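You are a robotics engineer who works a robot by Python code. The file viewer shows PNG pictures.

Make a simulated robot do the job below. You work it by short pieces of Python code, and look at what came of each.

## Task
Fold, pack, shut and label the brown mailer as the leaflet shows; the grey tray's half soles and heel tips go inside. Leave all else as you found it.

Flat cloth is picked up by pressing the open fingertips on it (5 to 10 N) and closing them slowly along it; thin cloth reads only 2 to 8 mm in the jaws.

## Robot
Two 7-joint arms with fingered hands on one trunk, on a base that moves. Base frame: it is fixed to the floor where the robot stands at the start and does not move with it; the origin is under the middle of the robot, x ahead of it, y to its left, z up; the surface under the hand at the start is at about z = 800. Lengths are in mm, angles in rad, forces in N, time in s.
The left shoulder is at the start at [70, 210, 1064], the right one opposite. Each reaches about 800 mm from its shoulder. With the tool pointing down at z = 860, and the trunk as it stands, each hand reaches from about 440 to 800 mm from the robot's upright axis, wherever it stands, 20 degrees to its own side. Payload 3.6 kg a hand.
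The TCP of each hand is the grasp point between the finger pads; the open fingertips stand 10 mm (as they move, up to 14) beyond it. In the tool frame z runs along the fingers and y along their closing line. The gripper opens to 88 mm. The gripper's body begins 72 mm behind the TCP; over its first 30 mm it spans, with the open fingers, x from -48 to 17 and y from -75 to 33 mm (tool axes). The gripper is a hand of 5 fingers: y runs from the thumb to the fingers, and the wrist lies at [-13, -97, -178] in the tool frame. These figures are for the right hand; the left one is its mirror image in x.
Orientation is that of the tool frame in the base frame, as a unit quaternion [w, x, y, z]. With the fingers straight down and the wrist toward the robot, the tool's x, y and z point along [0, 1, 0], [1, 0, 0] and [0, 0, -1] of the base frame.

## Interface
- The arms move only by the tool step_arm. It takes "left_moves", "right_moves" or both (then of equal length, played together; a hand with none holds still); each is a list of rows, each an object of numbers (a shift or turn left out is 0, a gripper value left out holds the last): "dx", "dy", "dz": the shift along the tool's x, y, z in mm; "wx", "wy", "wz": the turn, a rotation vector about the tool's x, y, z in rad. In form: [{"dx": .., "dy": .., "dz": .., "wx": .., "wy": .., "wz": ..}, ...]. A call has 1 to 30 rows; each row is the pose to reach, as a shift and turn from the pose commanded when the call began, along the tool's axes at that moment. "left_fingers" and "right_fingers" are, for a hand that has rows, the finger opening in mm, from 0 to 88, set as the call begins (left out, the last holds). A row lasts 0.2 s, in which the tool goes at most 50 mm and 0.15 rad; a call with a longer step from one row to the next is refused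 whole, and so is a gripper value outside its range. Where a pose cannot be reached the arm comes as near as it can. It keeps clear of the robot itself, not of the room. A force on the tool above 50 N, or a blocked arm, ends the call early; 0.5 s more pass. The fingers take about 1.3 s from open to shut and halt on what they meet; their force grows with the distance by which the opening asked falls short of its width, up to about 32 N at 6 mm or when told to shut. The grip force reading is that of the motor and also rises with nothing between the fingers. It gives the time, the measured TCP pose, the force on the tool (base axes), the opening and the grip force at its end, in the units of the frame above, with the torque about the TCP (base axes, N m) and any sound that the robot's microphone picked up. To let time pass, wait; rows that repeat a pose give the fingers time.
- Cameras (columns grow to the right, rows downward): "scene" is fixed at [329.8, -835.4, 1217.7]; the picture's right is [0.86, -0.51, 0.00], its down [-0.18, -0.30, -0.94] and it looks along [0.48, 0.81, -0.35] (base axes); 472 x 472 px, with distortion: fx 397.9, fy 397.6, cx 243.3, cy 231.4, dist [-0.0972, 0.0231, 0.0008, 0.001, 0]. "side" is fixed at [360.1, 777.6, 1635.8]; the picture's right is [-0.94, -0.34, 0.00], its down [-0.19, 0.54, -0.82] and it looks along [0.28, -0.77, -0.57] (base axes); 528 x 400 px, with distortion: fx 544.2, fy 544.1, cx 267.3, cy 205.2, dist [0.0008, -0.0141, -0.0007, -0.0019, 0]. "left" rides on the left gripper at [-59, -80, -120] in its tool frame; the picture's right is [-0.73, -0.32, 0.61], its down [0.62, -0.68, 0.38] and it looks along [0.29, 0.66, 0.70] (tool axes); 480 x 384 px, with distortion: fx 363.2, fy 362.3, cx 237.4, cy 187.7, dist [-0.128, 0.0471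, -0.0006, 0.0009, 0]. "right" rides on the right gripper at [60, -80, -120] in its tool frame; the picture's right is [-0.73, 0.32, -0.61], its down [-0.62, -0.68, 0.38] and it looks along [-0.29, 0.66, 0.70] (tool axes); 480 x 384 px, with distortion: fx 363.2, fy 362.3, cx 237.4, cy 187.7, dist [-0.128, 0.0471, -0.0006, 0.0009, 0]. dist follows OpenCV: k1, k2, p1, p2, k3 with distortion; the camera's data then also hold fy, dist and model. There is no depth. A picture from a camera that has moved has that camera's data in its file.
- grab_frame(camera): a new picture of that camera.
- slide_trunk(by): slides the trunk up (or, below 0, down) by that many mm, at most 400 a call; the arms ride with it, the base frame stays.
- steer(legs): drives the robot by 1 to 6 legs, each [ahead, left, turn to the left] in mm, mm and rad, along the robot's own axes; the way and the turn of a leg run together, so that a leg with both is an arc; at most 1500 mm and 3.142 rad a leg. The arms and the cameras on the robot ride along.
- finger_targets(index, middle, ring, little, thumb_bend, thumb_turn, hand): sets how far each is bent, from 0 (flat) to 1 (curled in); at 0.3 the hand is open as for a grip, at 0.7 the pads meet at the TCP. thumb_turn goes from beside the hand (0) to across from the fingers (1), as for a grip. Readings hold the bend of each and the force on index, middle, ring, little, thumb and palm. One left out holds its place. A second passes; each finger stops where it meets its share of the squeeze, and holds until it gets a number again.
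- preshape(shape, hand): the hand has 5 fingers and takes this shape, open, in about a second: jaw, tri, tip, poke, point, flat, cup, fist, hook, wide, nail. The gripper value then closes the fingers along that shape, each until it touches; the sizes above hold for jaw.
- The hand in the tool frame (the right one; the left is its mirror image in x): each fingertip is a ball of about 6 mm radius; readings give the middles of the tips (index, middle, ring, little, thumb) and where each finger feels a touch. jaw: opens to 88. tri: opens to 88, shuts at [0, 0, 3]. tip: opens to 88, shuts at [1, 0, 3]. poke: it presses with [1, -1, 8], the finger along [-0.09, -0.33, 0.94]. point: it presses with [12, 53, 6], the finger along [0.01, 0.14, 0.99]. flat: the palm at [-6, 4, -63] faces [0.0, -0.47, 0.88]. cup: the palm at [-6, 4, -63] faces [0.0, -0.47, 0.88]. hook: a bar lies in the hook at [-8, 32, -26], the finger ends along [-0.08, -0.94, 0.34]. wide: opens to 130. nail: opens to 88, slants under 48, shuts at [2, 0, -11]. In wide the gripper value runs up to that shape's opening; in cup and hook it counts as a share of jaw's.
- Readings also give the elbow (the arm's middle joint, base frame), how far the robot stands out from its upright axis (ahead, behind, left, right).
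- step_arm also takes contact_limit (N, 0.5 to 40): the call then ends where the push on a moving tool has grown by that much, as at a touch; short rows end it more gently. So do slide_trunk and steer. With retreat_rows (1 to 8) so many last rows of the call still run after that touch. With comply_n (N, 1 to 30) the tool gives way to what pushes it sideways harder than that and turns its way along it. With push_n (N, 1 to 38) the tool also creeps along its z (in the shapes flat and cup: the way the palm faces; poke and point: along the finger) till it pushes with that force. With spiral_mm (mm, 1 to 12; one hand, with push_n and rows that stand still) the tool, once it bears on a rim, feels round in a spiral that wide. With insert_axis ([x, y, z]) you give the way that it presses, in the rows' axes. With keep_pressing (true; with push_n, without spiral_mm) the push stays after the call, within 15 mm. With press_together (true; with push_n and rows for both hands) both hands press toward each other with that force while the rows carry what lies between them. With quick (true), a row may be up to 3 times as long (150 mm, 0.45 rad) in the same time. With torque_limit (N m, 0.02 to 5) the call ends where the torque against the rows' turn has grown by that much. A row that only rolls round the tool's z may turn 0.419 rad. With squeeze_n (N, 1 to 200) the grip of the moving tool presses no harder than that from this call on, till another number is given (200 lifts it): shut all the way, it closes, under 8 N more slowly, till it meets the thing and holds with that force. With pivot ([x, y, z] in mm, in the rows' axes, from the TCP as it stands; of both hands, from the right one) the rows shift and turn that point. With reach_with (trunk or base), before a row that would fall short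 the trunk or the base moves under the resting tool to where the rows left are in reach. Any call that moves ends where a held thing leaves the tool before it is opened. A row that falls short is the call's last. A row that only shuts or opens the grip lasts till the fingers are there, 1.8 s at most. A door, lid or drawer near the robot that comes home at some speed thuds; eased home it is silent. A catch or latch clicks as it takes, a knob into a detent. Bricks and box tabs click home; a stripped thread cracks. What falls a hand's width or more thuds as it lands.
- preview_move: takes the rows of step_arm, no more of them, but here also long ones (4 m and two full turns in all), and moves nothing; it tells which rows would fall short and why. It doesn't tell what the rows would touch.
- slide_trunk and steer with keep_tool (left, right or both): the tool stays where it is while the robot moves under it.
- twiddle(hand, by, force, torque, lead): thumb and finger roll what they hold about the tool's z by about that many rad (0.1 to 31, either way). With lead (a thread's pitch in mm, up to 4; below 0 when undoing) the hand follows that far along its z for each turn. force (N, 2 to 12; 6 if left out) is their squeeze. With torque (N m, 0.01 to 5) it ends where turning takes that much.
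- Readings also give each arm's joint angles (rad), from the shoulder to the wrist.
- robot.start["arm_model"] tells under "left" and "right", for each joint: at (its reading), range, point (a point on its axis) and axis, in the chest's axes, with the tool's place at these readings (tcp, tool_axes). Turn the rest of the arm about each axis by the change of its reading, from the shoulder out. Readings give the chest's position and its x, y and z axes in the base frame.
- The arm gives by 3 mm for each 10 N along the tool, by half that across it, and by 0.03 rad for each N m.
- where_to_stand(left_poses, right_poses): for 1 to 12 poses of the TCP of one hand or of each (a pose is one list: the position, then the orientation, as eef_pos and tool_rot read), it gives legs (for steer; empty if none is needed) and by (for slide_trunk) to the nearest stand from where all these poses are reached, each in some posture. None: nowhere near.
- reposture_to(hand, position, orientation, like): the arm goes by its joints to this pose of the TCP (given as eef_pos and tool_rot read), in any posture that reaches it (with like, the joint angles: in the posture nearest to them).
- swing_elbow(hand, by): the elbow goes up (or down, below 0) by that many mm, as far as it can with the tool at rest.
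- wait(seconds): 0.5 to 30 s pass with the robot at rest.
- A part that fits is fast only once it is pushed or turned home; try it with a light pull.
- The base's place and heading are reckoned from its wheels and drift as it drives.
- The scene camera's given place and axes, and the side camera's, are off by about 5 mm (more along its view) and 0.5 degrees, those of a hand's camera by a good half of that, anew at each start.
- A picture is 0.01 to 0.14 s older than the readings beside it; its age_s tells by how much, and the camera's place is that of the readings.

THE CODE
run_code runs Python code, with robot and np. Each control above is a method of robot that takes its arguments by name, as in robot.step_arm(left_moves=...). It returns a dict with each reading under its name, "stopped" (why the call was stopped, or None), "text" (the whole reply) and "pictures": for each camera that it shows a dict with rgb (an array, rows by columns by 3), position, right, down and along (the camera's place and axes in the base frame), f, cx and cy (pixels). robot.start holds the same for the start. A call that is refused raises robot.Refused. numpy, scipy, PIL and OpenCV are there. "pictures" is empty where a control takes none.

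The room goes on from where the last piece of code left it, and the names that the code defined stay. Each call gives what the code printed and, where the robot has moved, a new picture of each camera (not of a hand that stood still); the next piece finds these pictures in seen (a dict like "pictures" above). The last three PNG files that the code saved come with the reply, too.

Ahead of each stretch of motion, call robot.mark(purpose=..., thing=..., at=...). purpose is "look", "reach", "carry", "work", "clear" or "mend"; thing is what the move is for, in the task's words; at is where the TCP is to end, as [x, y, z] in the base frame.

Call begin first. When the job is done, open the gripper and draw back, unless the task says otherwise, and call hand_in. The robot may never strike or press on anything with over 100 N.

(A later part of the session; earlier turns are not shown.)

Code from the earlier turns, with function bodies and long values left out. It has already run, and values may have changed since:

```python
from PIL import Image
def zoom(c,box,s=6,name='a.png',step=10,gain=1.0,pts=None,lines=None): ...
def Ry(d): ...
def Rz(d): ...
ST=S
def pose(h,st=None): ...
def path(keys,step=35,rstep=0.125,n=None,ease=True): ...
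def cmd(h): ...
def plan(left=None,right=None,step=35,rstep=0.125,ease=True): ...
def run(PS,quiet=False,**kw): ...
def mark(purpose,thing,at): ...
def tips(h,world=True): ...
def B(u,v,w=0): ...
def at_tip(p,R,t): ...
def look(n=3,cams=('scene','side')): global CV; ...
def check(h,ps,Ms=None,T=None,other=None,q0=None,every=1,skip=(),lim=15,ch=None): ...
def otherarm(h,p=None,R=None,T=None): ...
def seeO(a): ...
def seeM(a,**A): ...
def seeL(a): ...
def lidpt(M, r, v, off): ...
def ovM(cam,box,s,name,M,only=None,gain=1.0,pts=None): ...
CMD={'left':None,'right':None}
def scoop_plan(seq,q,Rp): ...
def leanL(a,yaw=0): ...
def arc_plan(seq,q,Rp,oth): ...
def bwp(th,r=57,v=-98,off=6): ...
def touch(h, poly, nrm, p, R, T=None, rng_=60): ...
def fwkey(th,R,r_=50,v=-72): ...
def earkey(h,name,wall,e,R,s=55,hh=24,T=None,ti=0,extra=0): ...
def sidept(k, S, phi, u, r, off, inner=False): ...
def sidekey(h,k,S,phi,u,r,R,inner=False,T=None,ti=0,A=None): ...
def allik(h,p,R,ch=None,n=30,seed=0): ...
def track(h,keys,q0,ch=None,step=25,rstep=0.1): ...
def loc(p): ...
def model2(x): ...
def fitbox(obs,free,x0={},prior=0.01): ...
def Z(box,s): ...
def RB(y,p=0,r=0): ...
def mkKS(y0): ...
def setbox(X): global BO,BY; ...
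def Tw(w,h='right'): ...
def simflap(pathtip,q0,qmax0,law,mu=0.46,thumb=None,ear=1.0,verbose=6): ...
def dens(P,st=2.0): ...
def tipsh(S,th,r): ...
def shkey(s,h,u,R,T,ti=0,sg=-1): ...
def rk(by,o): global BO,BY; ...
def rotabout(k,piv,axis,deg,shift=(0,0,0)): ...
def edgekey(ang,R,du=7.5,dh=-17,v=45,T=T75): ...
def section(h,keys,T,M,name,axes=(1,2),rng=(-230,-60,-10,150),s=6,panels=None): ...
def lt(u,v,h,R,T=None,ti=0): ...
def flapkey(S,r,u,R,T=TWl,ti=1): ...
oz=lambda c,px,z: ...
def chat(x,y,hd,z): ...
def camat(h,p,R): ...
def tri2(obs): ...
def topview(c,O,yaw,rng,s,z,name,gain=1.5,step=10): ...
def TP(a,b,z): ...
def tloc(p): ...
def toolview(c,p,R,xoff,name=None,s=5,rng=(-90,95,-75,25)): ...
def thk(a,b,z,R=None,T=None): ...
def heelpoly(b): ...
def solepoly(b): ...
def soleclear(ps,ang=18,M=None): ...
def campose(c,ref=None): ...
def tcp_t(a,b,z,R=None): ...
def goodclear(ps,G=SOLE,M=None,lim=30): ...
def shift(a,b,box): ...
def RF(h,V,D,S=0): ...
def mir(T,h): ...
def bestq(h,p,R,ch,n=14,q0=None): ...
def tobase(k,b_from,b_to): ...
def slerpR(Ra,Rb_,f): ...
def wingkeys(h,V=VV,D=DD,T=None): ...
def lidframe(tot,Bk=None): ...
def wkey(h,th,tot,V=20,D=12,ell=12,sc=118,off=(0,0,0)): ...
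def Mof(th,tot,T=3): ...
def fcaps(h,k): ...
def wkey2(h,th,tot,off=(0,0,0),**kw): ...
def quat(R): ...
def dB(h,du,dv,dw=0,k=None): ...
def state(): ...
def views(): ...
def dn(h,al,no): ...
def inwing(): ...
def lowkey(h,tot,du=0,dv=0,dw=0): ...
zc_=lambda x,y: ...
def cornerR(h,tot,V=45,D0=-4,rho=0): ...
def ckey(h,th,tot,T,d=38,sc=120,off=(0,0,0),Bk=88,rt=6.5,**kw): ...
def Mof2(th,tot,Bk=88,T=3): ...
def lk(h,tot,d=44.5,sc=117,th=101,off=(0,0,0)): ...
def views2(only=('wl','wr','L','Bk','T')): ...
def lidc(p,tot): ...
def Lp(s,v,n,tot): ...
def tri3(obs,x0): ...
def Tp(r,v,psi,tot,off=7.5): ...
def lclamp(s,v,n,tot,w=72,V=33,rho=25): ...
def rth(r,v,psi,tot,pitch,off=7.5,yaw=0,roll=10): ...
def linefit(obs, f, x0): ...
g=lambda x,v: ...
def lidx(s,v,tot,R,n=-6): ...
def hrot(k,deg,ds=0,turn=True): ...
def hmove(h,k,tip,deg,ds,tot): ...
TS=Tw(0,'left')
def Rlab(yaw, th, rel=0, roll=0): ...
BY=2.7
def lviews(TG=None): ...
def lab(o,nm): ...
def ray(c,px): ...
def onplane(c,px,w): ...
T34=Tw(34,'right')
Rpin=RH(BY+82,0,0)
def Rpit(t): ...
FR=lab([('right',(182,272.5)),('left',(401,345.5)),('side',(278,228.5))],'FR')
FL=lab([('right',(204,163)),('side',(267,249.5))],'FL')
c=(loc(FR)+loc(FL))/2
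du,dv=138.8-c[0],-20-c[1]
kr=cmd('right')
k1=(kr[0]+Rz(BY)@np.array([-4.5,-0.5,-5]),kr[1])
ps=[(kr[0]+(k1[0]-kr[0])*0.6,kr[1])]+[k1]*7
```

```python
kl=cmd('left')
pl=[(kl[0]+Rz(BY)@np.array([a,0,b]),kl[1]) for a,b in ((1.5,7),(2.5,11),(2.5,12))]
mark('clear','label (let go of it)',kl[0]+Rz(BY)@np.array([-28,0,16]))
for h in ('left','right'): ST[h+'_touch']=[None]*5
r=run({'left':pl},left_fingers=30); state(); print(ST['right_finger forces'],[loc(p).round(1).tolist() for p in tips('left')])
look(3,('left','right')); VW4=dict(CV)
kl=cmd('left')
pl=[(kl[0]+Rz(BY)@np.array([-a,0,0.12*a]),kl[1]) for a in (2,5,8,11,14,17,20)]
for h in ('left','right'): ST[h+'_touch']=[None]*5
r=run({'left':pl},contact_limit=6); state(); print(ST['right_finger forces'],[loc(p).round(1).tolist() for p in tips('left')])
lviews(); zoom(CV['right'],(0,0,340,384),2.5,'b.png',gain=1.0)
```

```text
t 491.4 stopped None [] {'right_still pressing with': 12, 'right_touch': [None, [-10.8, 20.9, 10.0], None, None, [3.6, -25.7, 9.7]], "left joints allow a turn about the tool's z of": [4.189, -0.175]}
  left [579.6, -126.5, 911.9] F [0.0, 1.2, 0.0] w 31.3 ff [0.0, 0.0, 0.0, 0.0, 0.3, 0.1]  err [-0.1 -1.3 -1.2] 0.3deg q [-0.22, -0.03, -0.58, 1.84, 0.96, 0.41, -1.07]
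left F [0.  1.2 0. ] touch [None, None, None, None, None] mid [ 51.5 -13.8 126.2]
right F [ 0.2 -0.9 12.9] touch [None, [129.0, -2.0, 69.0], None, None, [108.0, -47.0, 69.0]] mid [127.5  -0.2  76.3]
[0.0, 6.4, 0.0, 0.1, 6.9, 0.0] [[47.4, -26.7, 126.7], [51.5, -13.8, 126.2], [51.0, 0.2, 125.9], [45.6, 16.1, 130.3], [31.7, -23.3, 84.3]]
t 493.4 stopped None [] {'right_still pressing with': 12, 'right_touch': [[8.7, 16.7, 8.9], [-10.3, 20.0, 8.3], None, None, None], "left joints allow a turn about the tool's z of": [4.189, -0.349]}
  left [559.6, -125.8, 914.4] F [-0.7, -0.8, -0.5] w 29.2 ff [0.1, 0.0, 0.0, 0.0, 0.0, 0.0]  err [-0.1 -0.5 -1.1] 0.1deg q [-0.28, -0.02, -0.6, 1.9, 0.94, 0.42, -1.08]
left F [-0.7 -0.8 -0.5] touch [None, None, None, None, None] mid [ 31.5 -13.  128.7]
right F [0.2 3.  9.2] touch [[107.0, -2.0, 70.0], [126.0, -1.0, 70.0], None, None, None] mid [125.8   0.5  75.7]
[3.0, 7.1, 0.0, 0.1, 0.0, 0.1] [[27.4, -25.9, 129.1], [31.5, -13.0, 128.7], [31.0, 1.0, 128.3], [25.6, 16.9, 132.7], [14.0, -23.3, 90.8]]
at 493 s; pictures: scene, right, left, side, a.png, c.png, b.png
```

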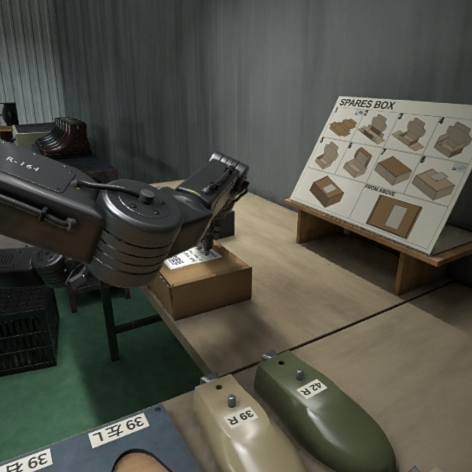

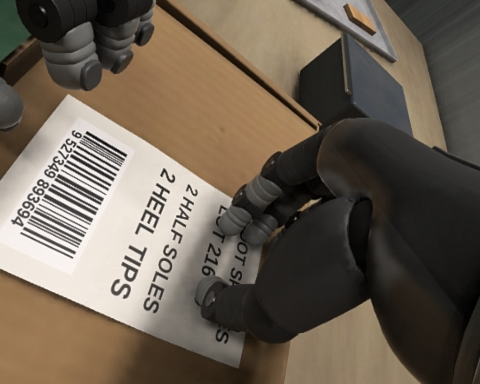

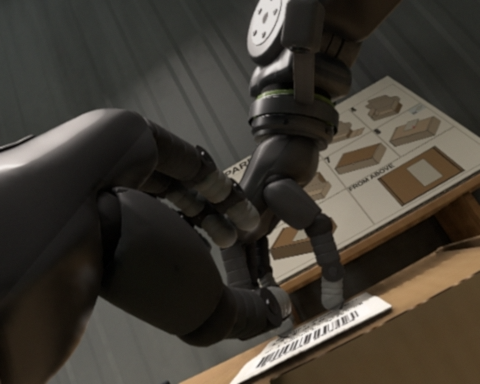

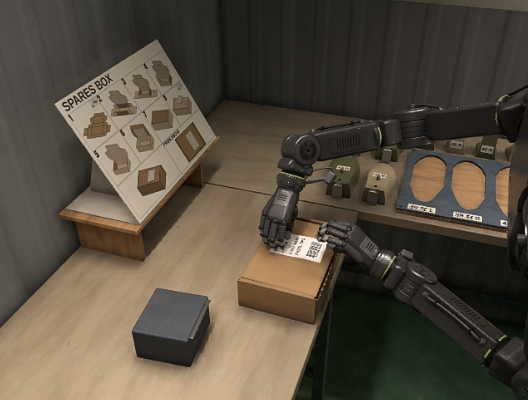

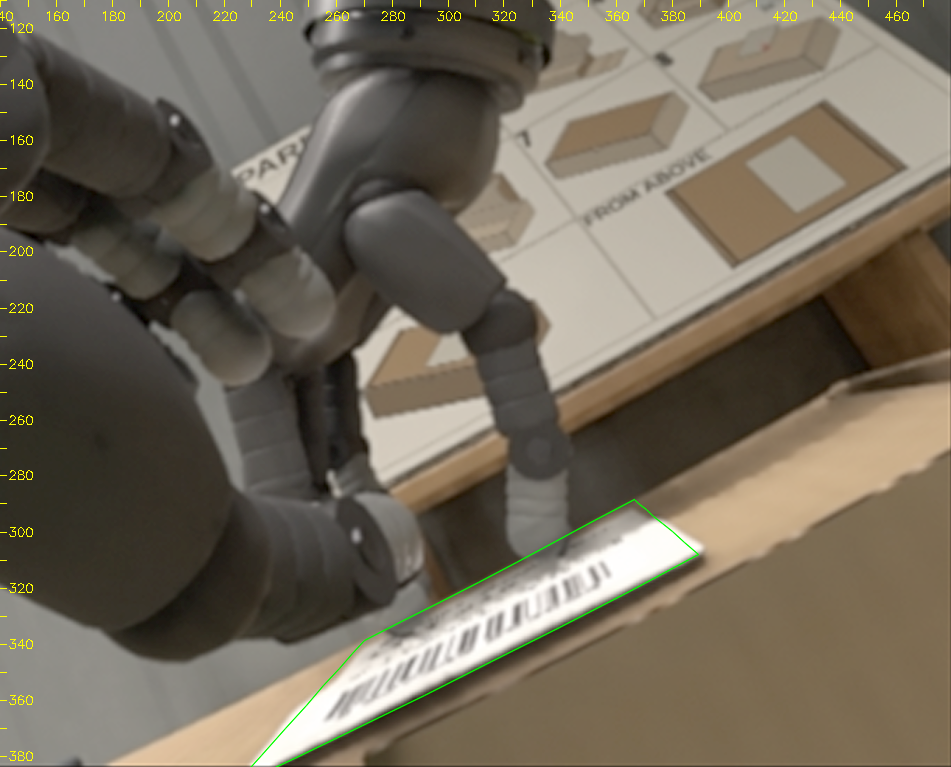

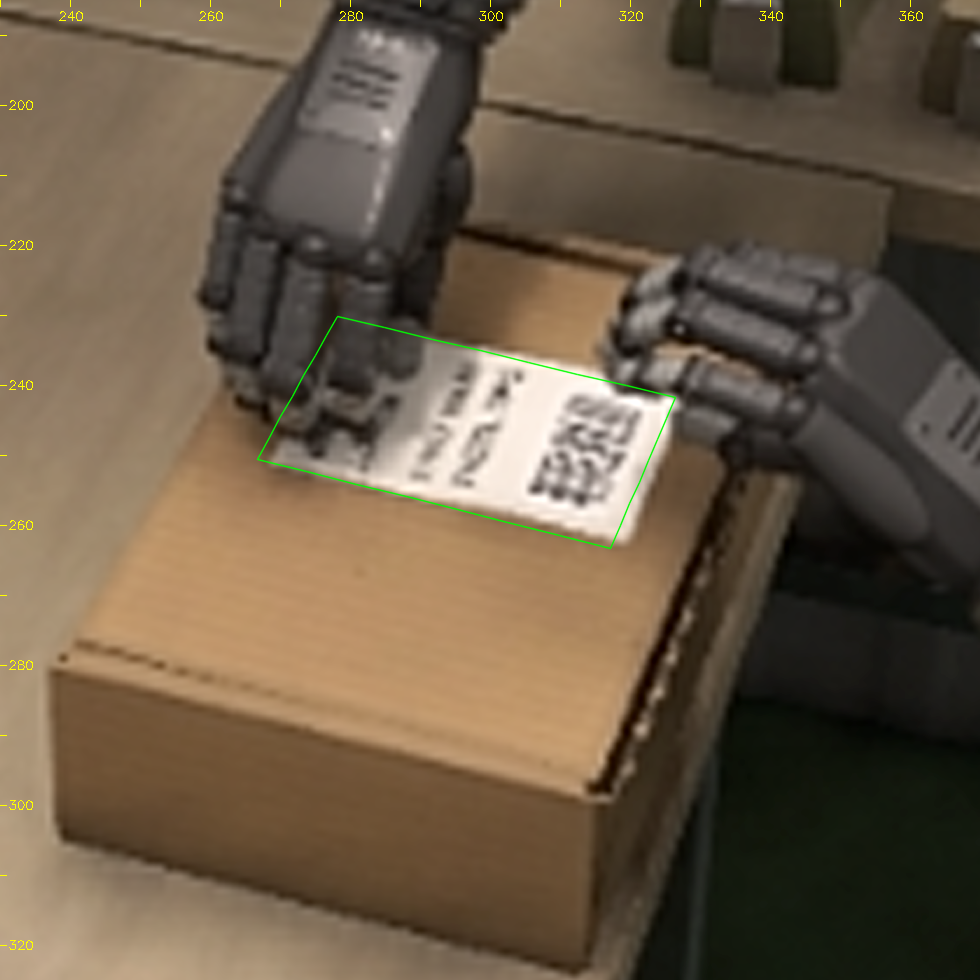

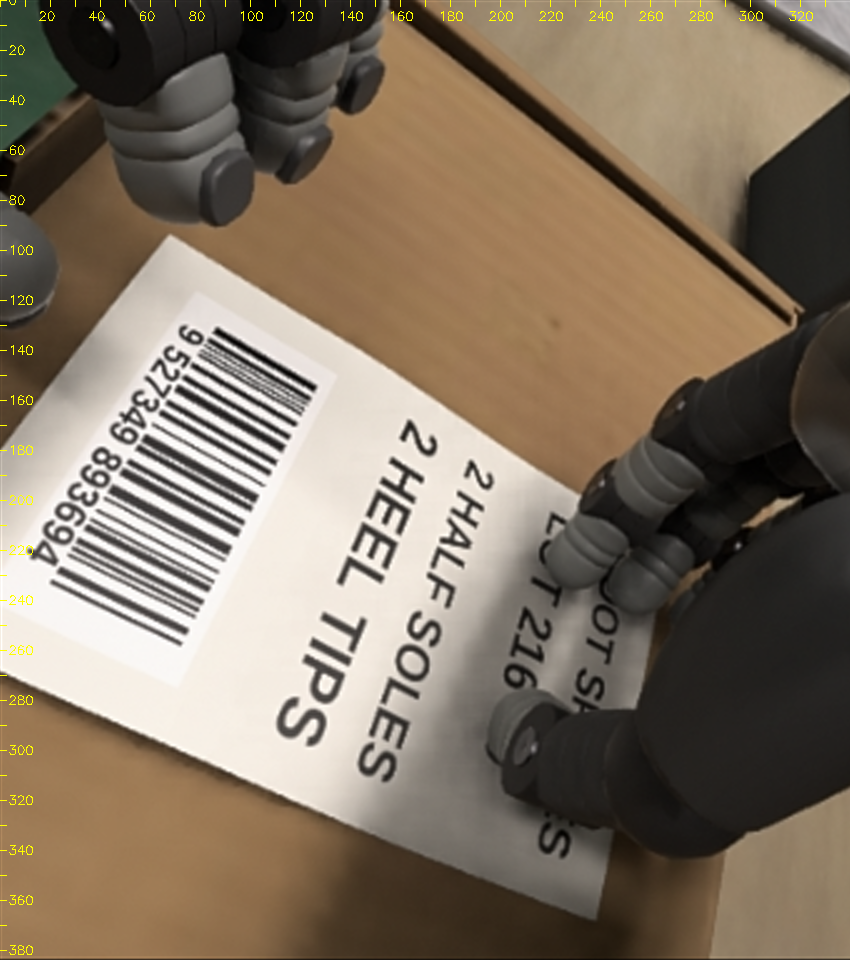

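```python
kl=cmd('left'); TLn=np.array(ST['left_fingertips'],float); Rl=kl[1]
KL=[at_tip(B(-12,-2,92),Rl,TLn[4]),at_tip(B(-24,35,74),Rl,TLn[4]),at_tip(B(-21,55,53),Rl,TLn[4]),at_tip(B(-12.5,58,48),Rl,TLn[4])]
PSl=plan(left=KL,step=20)
TRn=np.array(ST['right_fingertips'],float); pr0=pose('right')
endR=(pr0[0]+Rz(BY)@np.array([-78,4,-2.5]),Rpin)
check('left',PSl['left'],None,TLn,other=otherarm('right',*endR,TRn),lim=22)
print([loc(endR[0]+Rpin@t).round(0).tolist() for t in TRn]); check('right',[endR],None,TRn,other=otherarm('left',*KL[-1],TLn),lim=40)
print([loc(KL[-1][0]+Rl@t).round(0).tolist() for t in TLn])
```

```text
0 [ 551. -121.  916.] ik 0/0 m0.39 j2 [(-2.1, 'other:palm', 'f1_4'), (14.2, 'F', 'f4_4'), (14.6, 'L', 'f4_5'), (14.6, 'T', 'f4_5')]
1 [ 536. -108.  916.] ik 0/0 m0.44 j2 [(9.9, 'other:palm', 'f1_5'), (15.6, 'F', 'f4_5'), (19.0, 'L', 'f4_5'), (19.0, 'T', 'f4_5')]
2 [527. -91. 912.] ik 0/0 m0.50 j2 [(15.8, 'F', 'f4_5')]
3 [522. -75. 903.] ik 0/0 m0.50 j4 [(13.3, 'F', 'f4_5')]
4 [522. -60. 891.] ik 0/0 m0.52 j4 [(11.5, 'F', 'f4_5'), (21.6, 'T', 'f4_5'), (21.9, 'L', 'f4_5')]
5 [525. -47. 876.] ik 0/0 m0.57 j4 [(9.7, 'F', 'f4_5'), (14.3, 'L', 'f2_5'), (14.3, 'T', 'f2_5')]
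6 [533. -45. 872.] ik 0/0 m0.59 j4 [(1.8, 'F', 'f4_5'), (8.1, 'L', 'f2_5'), (8.1, 'T', 'f2_5'), (21.6, 'wl', 'f3_5'), (21.9, 'Il', 'f3_5')]
[[33.0, 1.0, 74.0], [48.0, 4.0, 73.0], [62.0, 4.0, 76.0], [75.0, 4.0, 86.0], [32.0, -31.0, 75.0]]
0 [ 576. -120.  879.] ik 0/0 m0.35 j6 [(-4.3, 'L', 'f1_5'), (20.2, 'T', 'f4_5'), (30.6, 'F', 'f4_5')]
[[1.0, 55.0, 86.0], [5.0, 68.0, 86.0], [4.0, 82.0, 85.0], [-1.0, 98.0, 90.0], [-13.0, 58.0, 48.0]]
at 493 s; pictures: none, as the robot has not moved
```

```python
mark('reach','brown mailer (steady it at the front wall)',KL[-1][0])
for h in ('left','right'): ST[h+'_touch']=[None]*5
r=run(PSl); state()
CMD['right']=None; k0=cmd('right'); print((k0[0]-pose('right')[0]).round(1))
fr=np.array([0.04,0.14,0.27,0.41,0.55,0.69,0.82,0.93,1,1,1])
ps=[(k0[0]+Rz(BY)@np.array([-78*a,4*a,-2.5*a]),Rpin) for a in fr]
mark('work','label (rub it down)',ps[-1][0])
for h in ('left','right'): ST[h+'_touch']=[None]*5
r=run({'right':ps},push_n=8,keep_pressing=True); state(); print(ST['left_finger forces'])
print([loc(p).round(1).tolist() for p in tips('right')])
lviews(); zoom(CV['right'],(0,0,480,384),2.2,'b.png',gain=1.0)
```

```text
t 495.5 stopped None [] {'right_still pressing with': 12, 'right_touch': [[8.1, 25.6, 9.9], [-11.6, 21.2, 10.1], None, None, [3.6, -27.6, 10.2]], "left joints allow a turn about the tool's z of": [3.142, -0.873]}
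  left [532.8, -44.4, 871.1] F [0.6, 0.2, 0.5] w 29.2 ff [0.0, 0.0, 0.1, 0.1, 0.0, 0.0]  err [ 0.   0.2 -0.5] 0.2deg q [-0.33, 0.28, -0.59, 1.92, 0.94, 0.58, -0.84]
left F [0.6 0.2 0.5] touch [None, None, None, None, None] mid [ 5.  68.5 85.4]
right F [-0.7 -2.2 12.1] touch [[111.0, 6.0, 70.0], [129.0, -1.0, 70.0], None, None, [108.0, -47.0, 70.0]] mid [127.7   1.   77.9]
[0. 0. 0.]
t 498.2 stopped None [] {'left_mean force': [0.21, 0.18, -0.12], 'right_mean force': [2.03, 0.25, 7.15], 'right_still pressing with': 8, 'right_touch': [None, [-11.4, 22.0, 9.4], None, None, [3.1, -27.0, 10.8]], "right joints allow a turn about the tool's z of": [3.316, -1.571]}
  right [577.4, -119.3, 880.8] F [2.1, 1.1, 7.8] w 34.0 ff [0.2, 6.1, 0.0, 0.0, 0.9, 0.0]  q [0.97, 0.58, -1.2, 1.76, 1.35, -1.08, -0.45]
left F [-0.2  0.2  0.1] touch [None, None, None, None, None] mid [ 5.1 68.7 85.4]
right F [2.1 1.1 7.8] touch [None, [51.0, 5.0, 68.0], None, None, [30.0, -41.0, 67.0]] mid [49.3  6.6 75.5]
[0.1, 0.0, 0.1, 0.0, 0.0, 0.1]
[[35.2, 8.4, 74.7], [49.3, 6.6, 75.5], [62.7, 5.1, 77.7], [76.0, 5.3, 87.9], [33.5, -38.7, 74.7]]
at 498 s; pictures: scene, right, left, side, a.png, c.png, b.png
```

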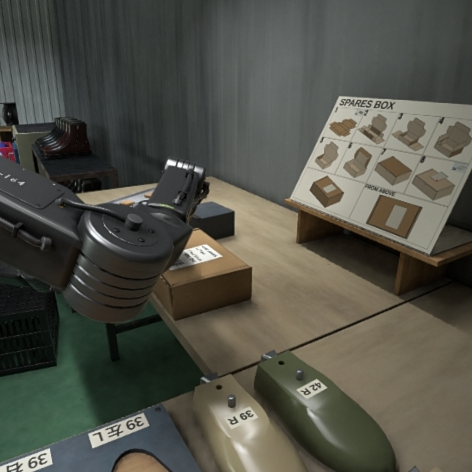

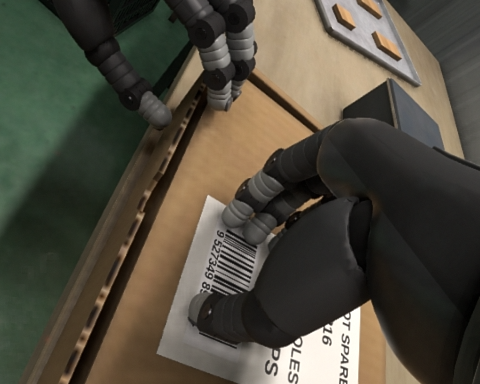

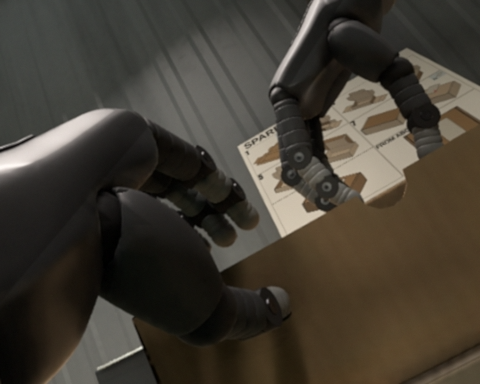

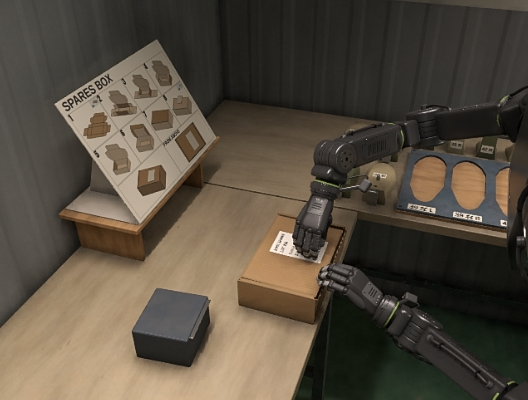

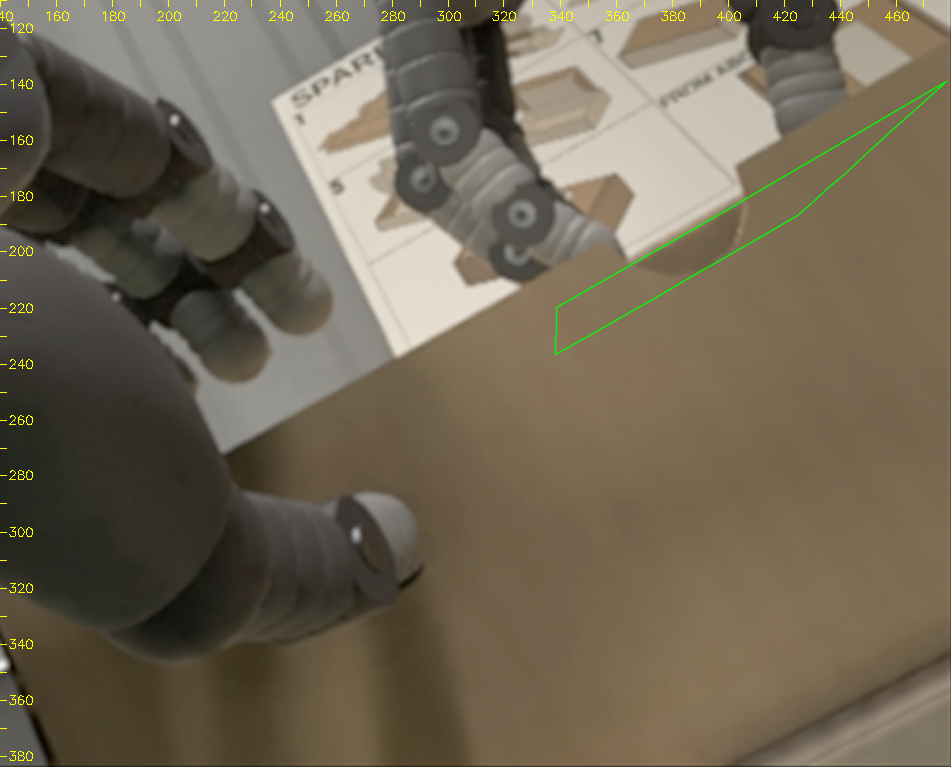

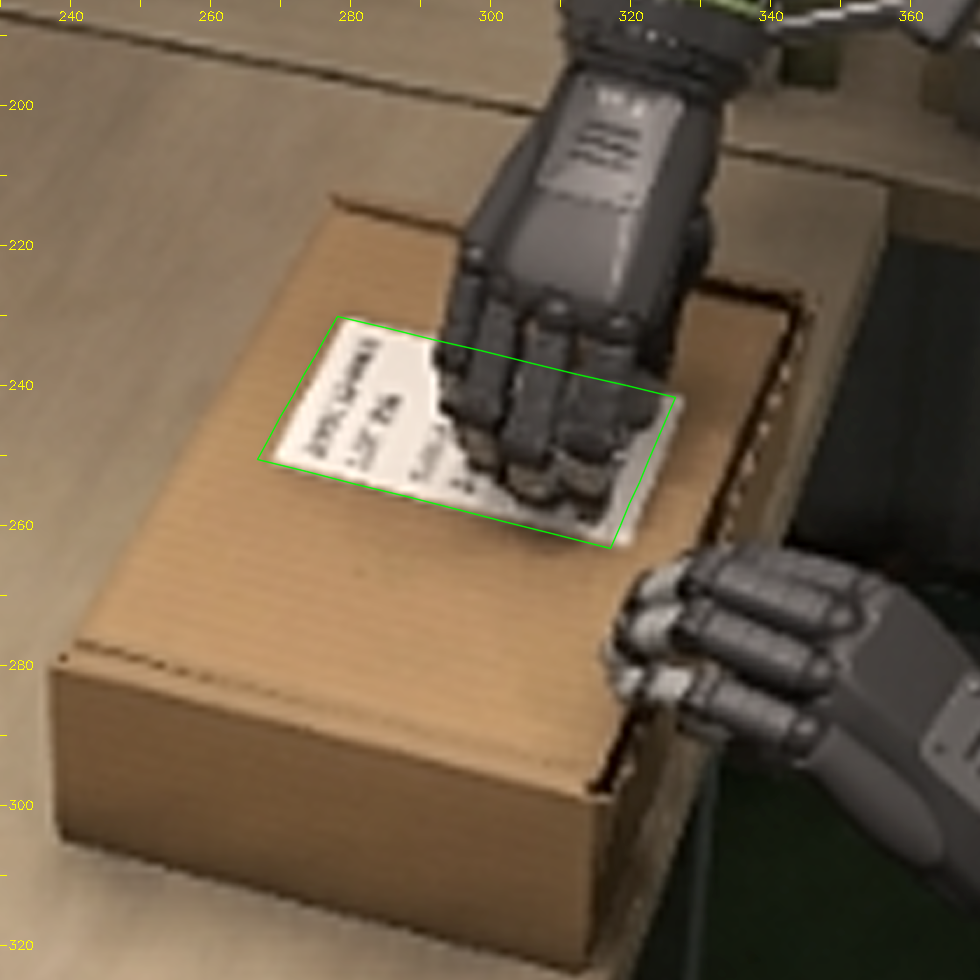

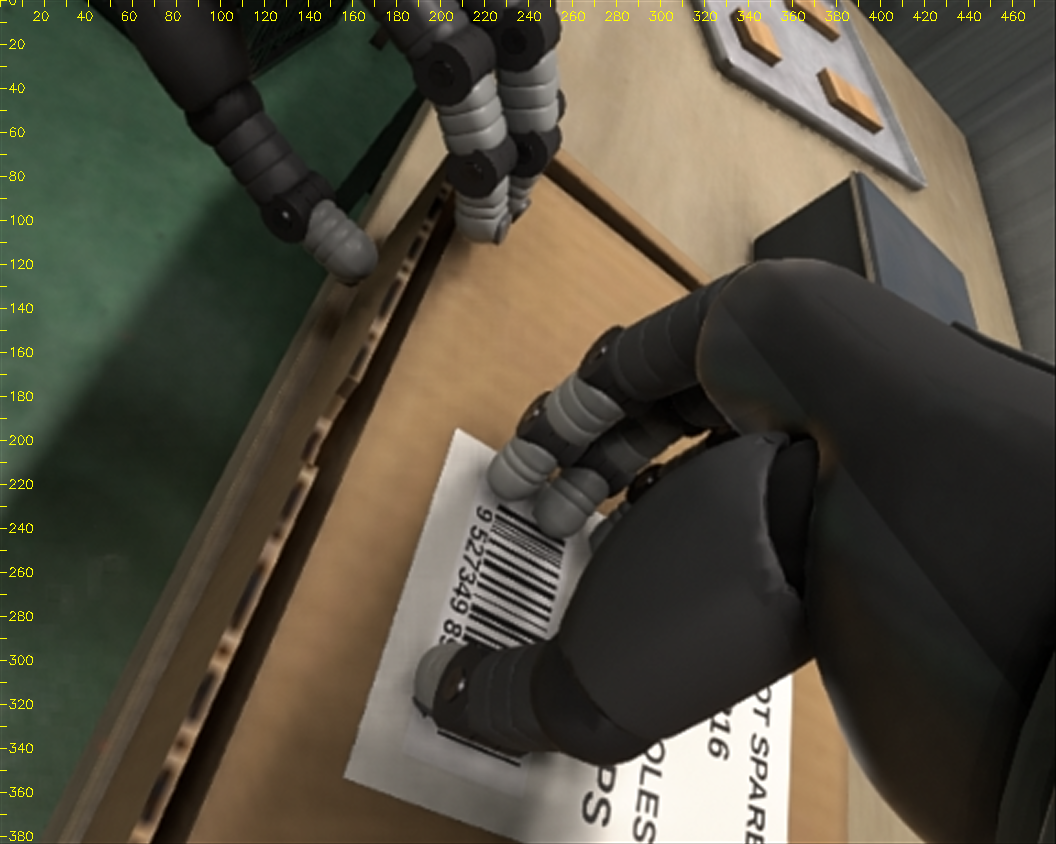

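```python
CMD['right']=None; k0=cmd('right'); m0=loc(tips('right')[1])
wp=[(35,3),(31,-10),(37,-21),(80,-21),(122,-21),(128,-33),(122,-46),(80,-46),(32,-46)]
K=[(k0[0]+Rz(BY)@np.array([u-m0[0],v-m0[1],0.033*(u-m0[0])]),Rpin) for u,v in wp]
ps=path([k0]+K,12.5,0.125); ps=ps+[ps[-1]]; print(len(ps))
mark('work','label (rub it down)',ps[-1][0])
for h in ('left','right'): ST[h+'_touch']=[None]*5
r=run({'right':ps},push_n=8); state(); print(ST['left_finger forces'])
print([loc(p).round(1).tolist() for p in tips('right')])
lviews(); zoom(CV['right'],(0,0,480,384),2.2,'b.png',gain=1.0)
```

```text
22
t 503.0 stopped None [] {'right_touch': [[7.6, 24.8, 10.0], [-12.0, 20.8, 9.1], None, None, None], "right joints allow a turn about the tool's z of": [1.222, -2.443]}
  right [560.4, -173.5, 880.2] F [2.5, 0.0, 8.1] w 33.1 ff [0.3, 7.6, 0.1, 0.0, 0.0, 0.0]  q [0.89, 0.74, -1.13, 1.87, 1.4, -1.08, -0.51]
left F [ 0.1 -0.3 -0.4] touch [None, None, None, None, None] mid [ 5.1 68.4 85.4]
right F [ 2.5 -0.   8.1] touch [[15.0, -43.0, 67.0], [34.0, -50.0, 68.0], None, None, None] mid [ 32.3 -47.6  74.9]
[0.1, 0.0, 0.0, 0.1, 0.0, 0.0]
[[18.0, -45.5, 73.2], [32.3, -47.6, 74.9], [45.7, -49.3, 77.1], [59.1, -49.2, 87.2], [16.1, -92.8, 74.1]]
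at 503 s; pictures: scene, right, side, a.png, c.png, b.png
```

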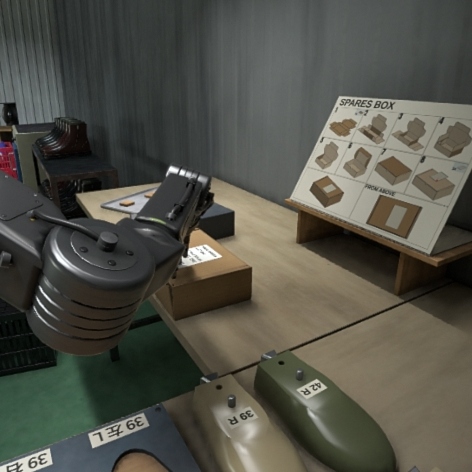

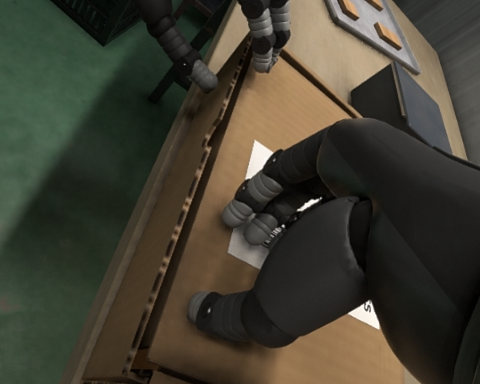

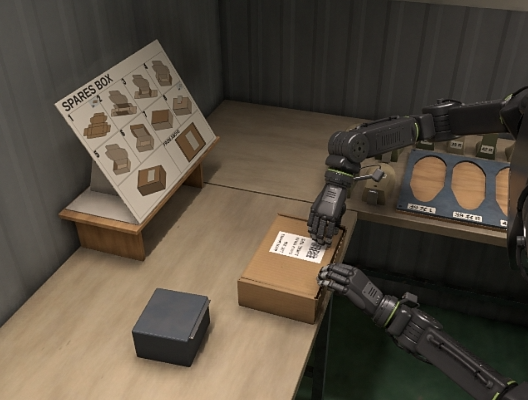

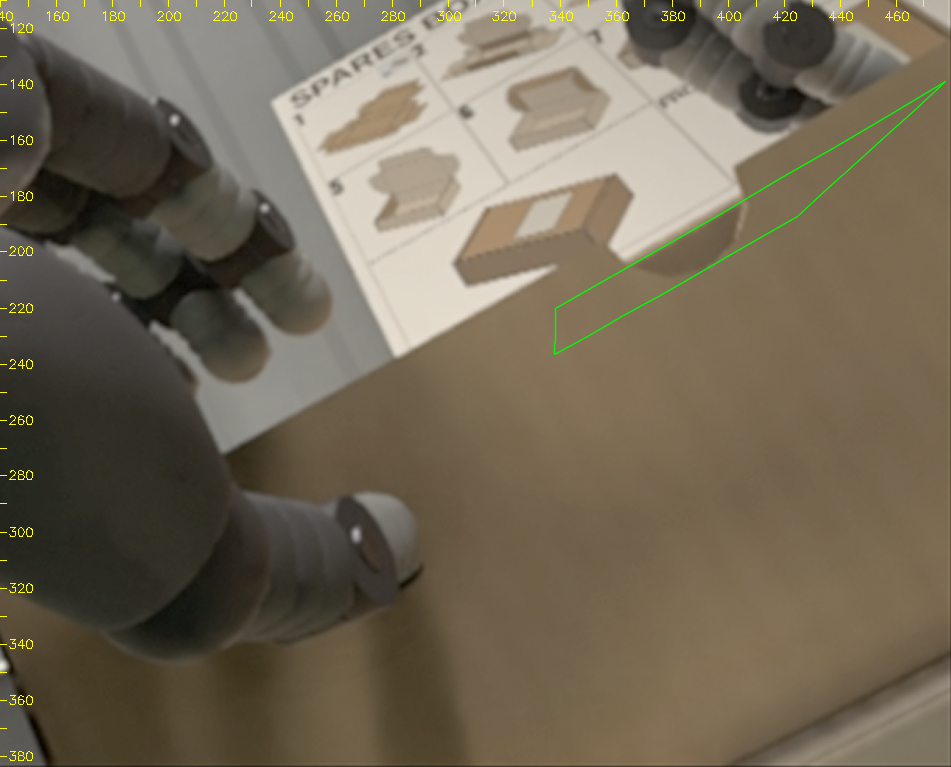

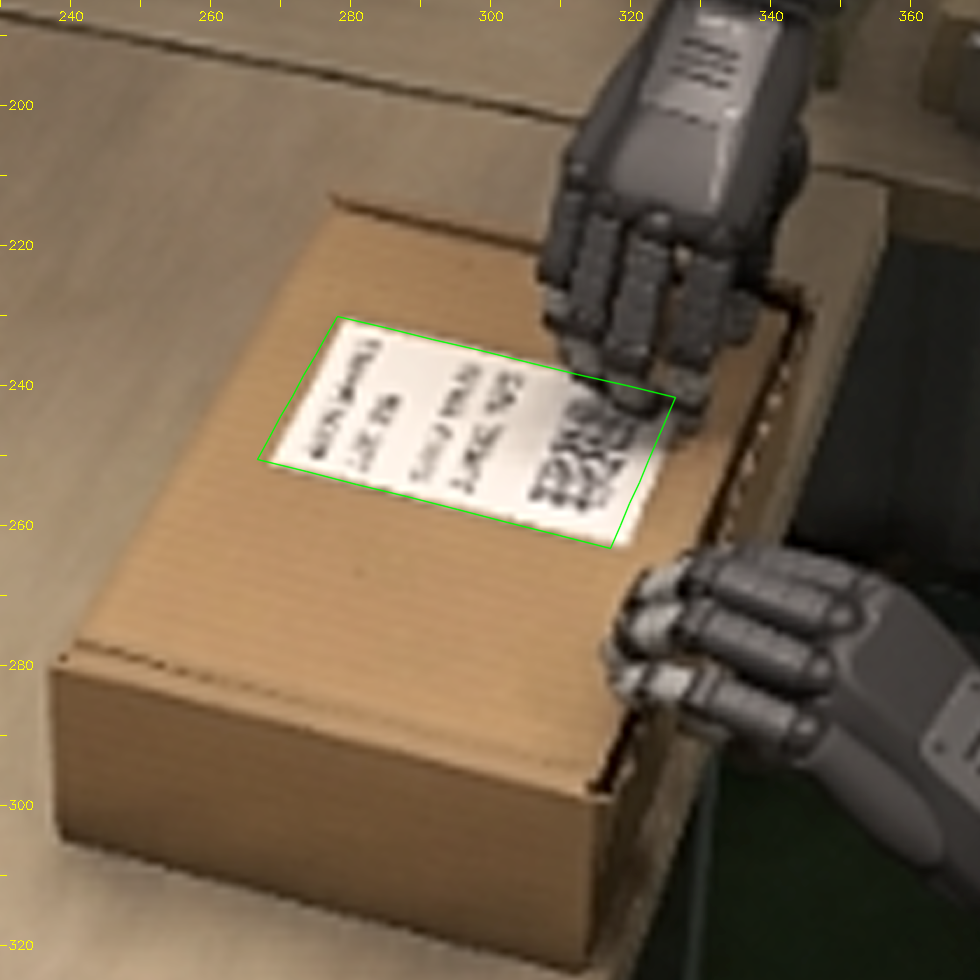

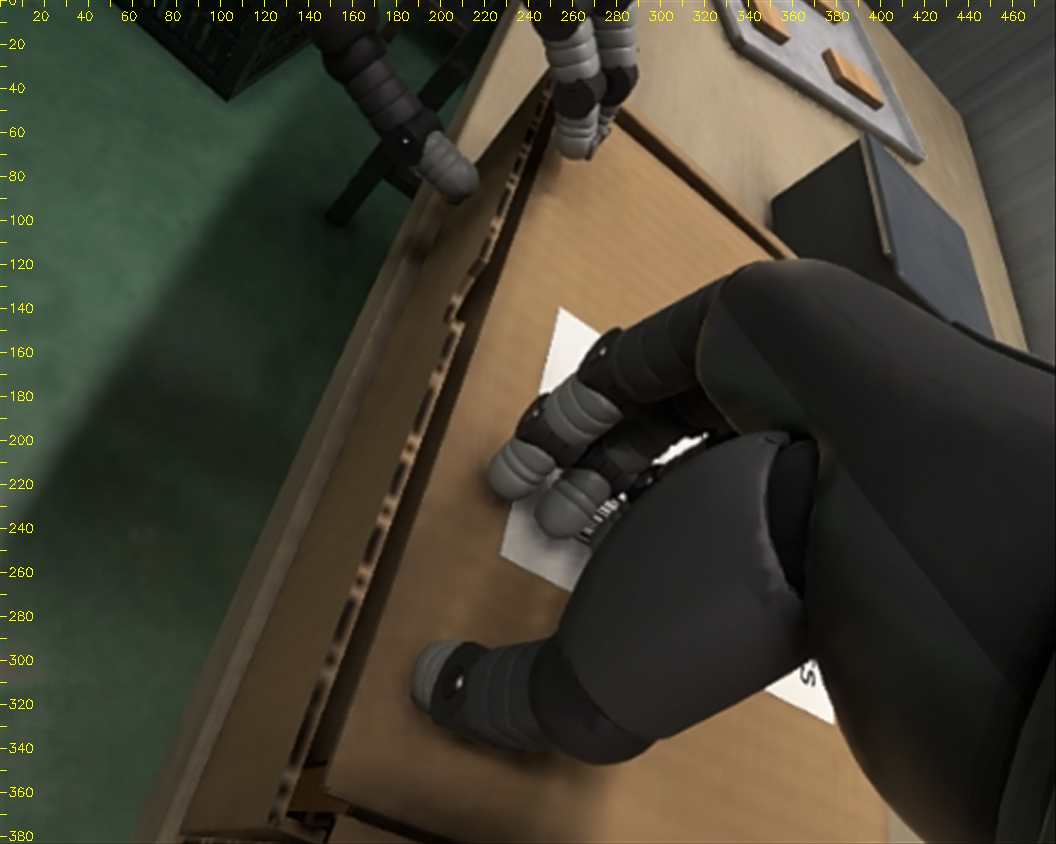

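```python
VW5=dict(CV)
def wall(c=None):
    top=[onplane('right',px,70.5) for px in c[0]]; bot=[onplane('right',px,-2.5) for px in c[1]]; print(top,bot)
wall(([(126,373),(166,262),(196,176)],[(83,379)]))
kl=cmd('left'); ps=[(kl[0]+Rz(BY)@np.array([a,0,0]),kl[1]) for a in (2.5,5,7,8.5,9.5)]
mark('work','front wall of the brown mailer (press it upright)',ps[-1][0])
for h in ('left','right'): ST[h+'_touch']=[None]*5
r=run({'left':ps},contact_limit=7); state(); print([loc(p).round(1).tolist() for p in tips('left')])
look(4,('side','left','right','scene'))
Image.fromarray(np.hstack([zoom(VW5['right'],(60,60,280,384),2.8,None,gain=1.3),zoom(CV['right'],(60,60,280,384),2.8,None,gain=1.3)])).save('a.png')
Image.fromarray(np.hstack([zoom(VW5['scene'],(150,255,200,330),10,None,gain=1.6),zoom(CV['scene'],(150,255,200,330),10,None,gain=1.6)])).save('b.png')
```

```text
[array([  -4.3, -124. ,   70.5]), array([ -4.4, -80.7,  70.5]), array([ -5.3, -34.9,  70.5])] [array([   2.4, -124.7,   -2.5])]
t 504.4 stopped None [] {'left_touch': [None, None, None, None, [3.4, -23.9, 8.6]], 'right_touch': [None, [-10.3, 22.4, 9.6], None, None, None], "left joints allow a turn about the tool's z of": [3.142, -0.873]}
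  left [538.7, -44.2, 871.4] F [-3.6, -0.3, 0.5] w 29.3 ff [0.1, 0.0, 0.0, 0.0, 4.1, 0.1]  err [-3.6  0.4 -0.2] 0.4deg q [-0.32, 0.27, -0.58, 1.91, 0.95, 0.56, -0.85]
left F [-3.6 -0.3  0.5] touch [None, None, None, None, [-2.0, 61.0, 43.0]] mid [11.  68.6 85.6]
right F [ 1.8 -0.6  7.9] touch [None, [32.0, -48.0, 68.0], None, None, None] mid [ 31.8 -47.5  74.9]
[[6.9, 55.7, 86.1], [11.0, 68.6, 85.6], [10.6, 82.6, 85.3], [5.3, 98.6, 89.7], [-7.6, 59.2, 45.9]]
at 504 s; pictures: scene, left, side, a.png, b.png
```

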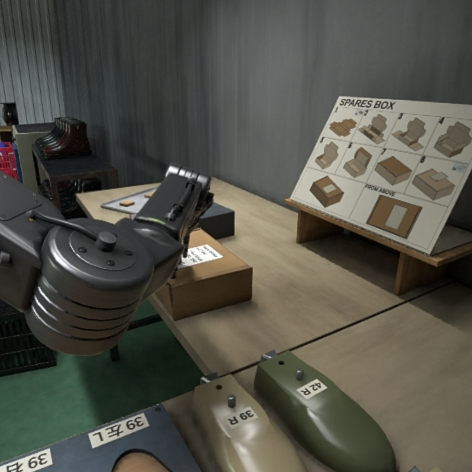

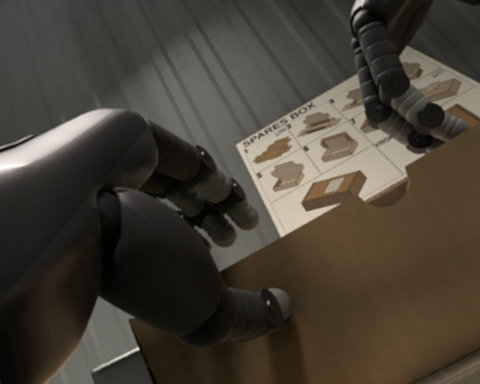

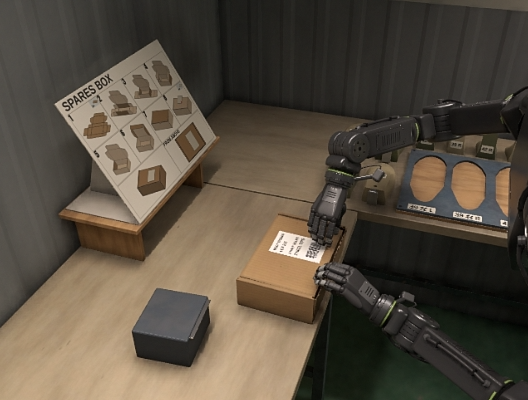

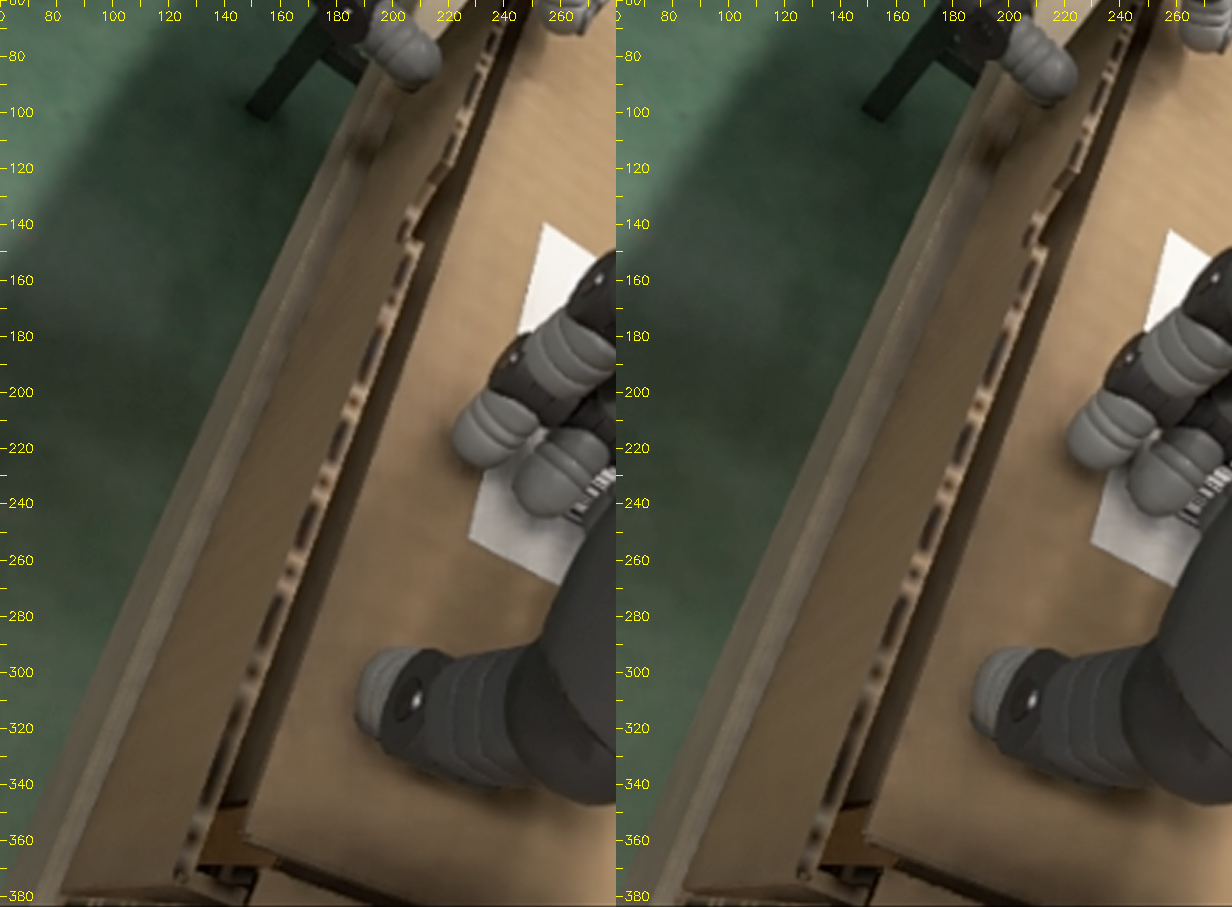

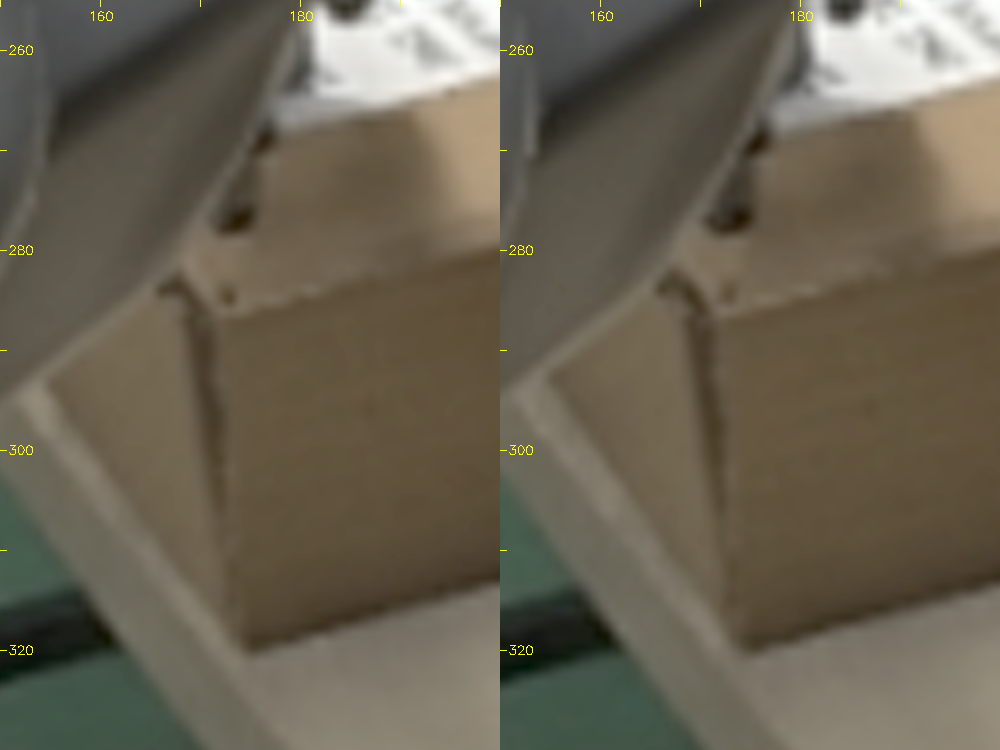

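```python
look(8,('side','left','right','scene'))
zoom(CV['right'],(70,325,180,384),11,'a.png',gain=1.8)
zoom(CV['side'],(300,280,330,330),18,'b.png',gain=1.6,step=5)
zoom(CV['scene'],(160,275,185,325),18,'c.png',gain=1.8,step=5)
print(loc(CV['right']['position']))
```

```text
[ -52.9 -140.4  199.2]
at 504 s; pictures: a.png, b.png, c.png
```

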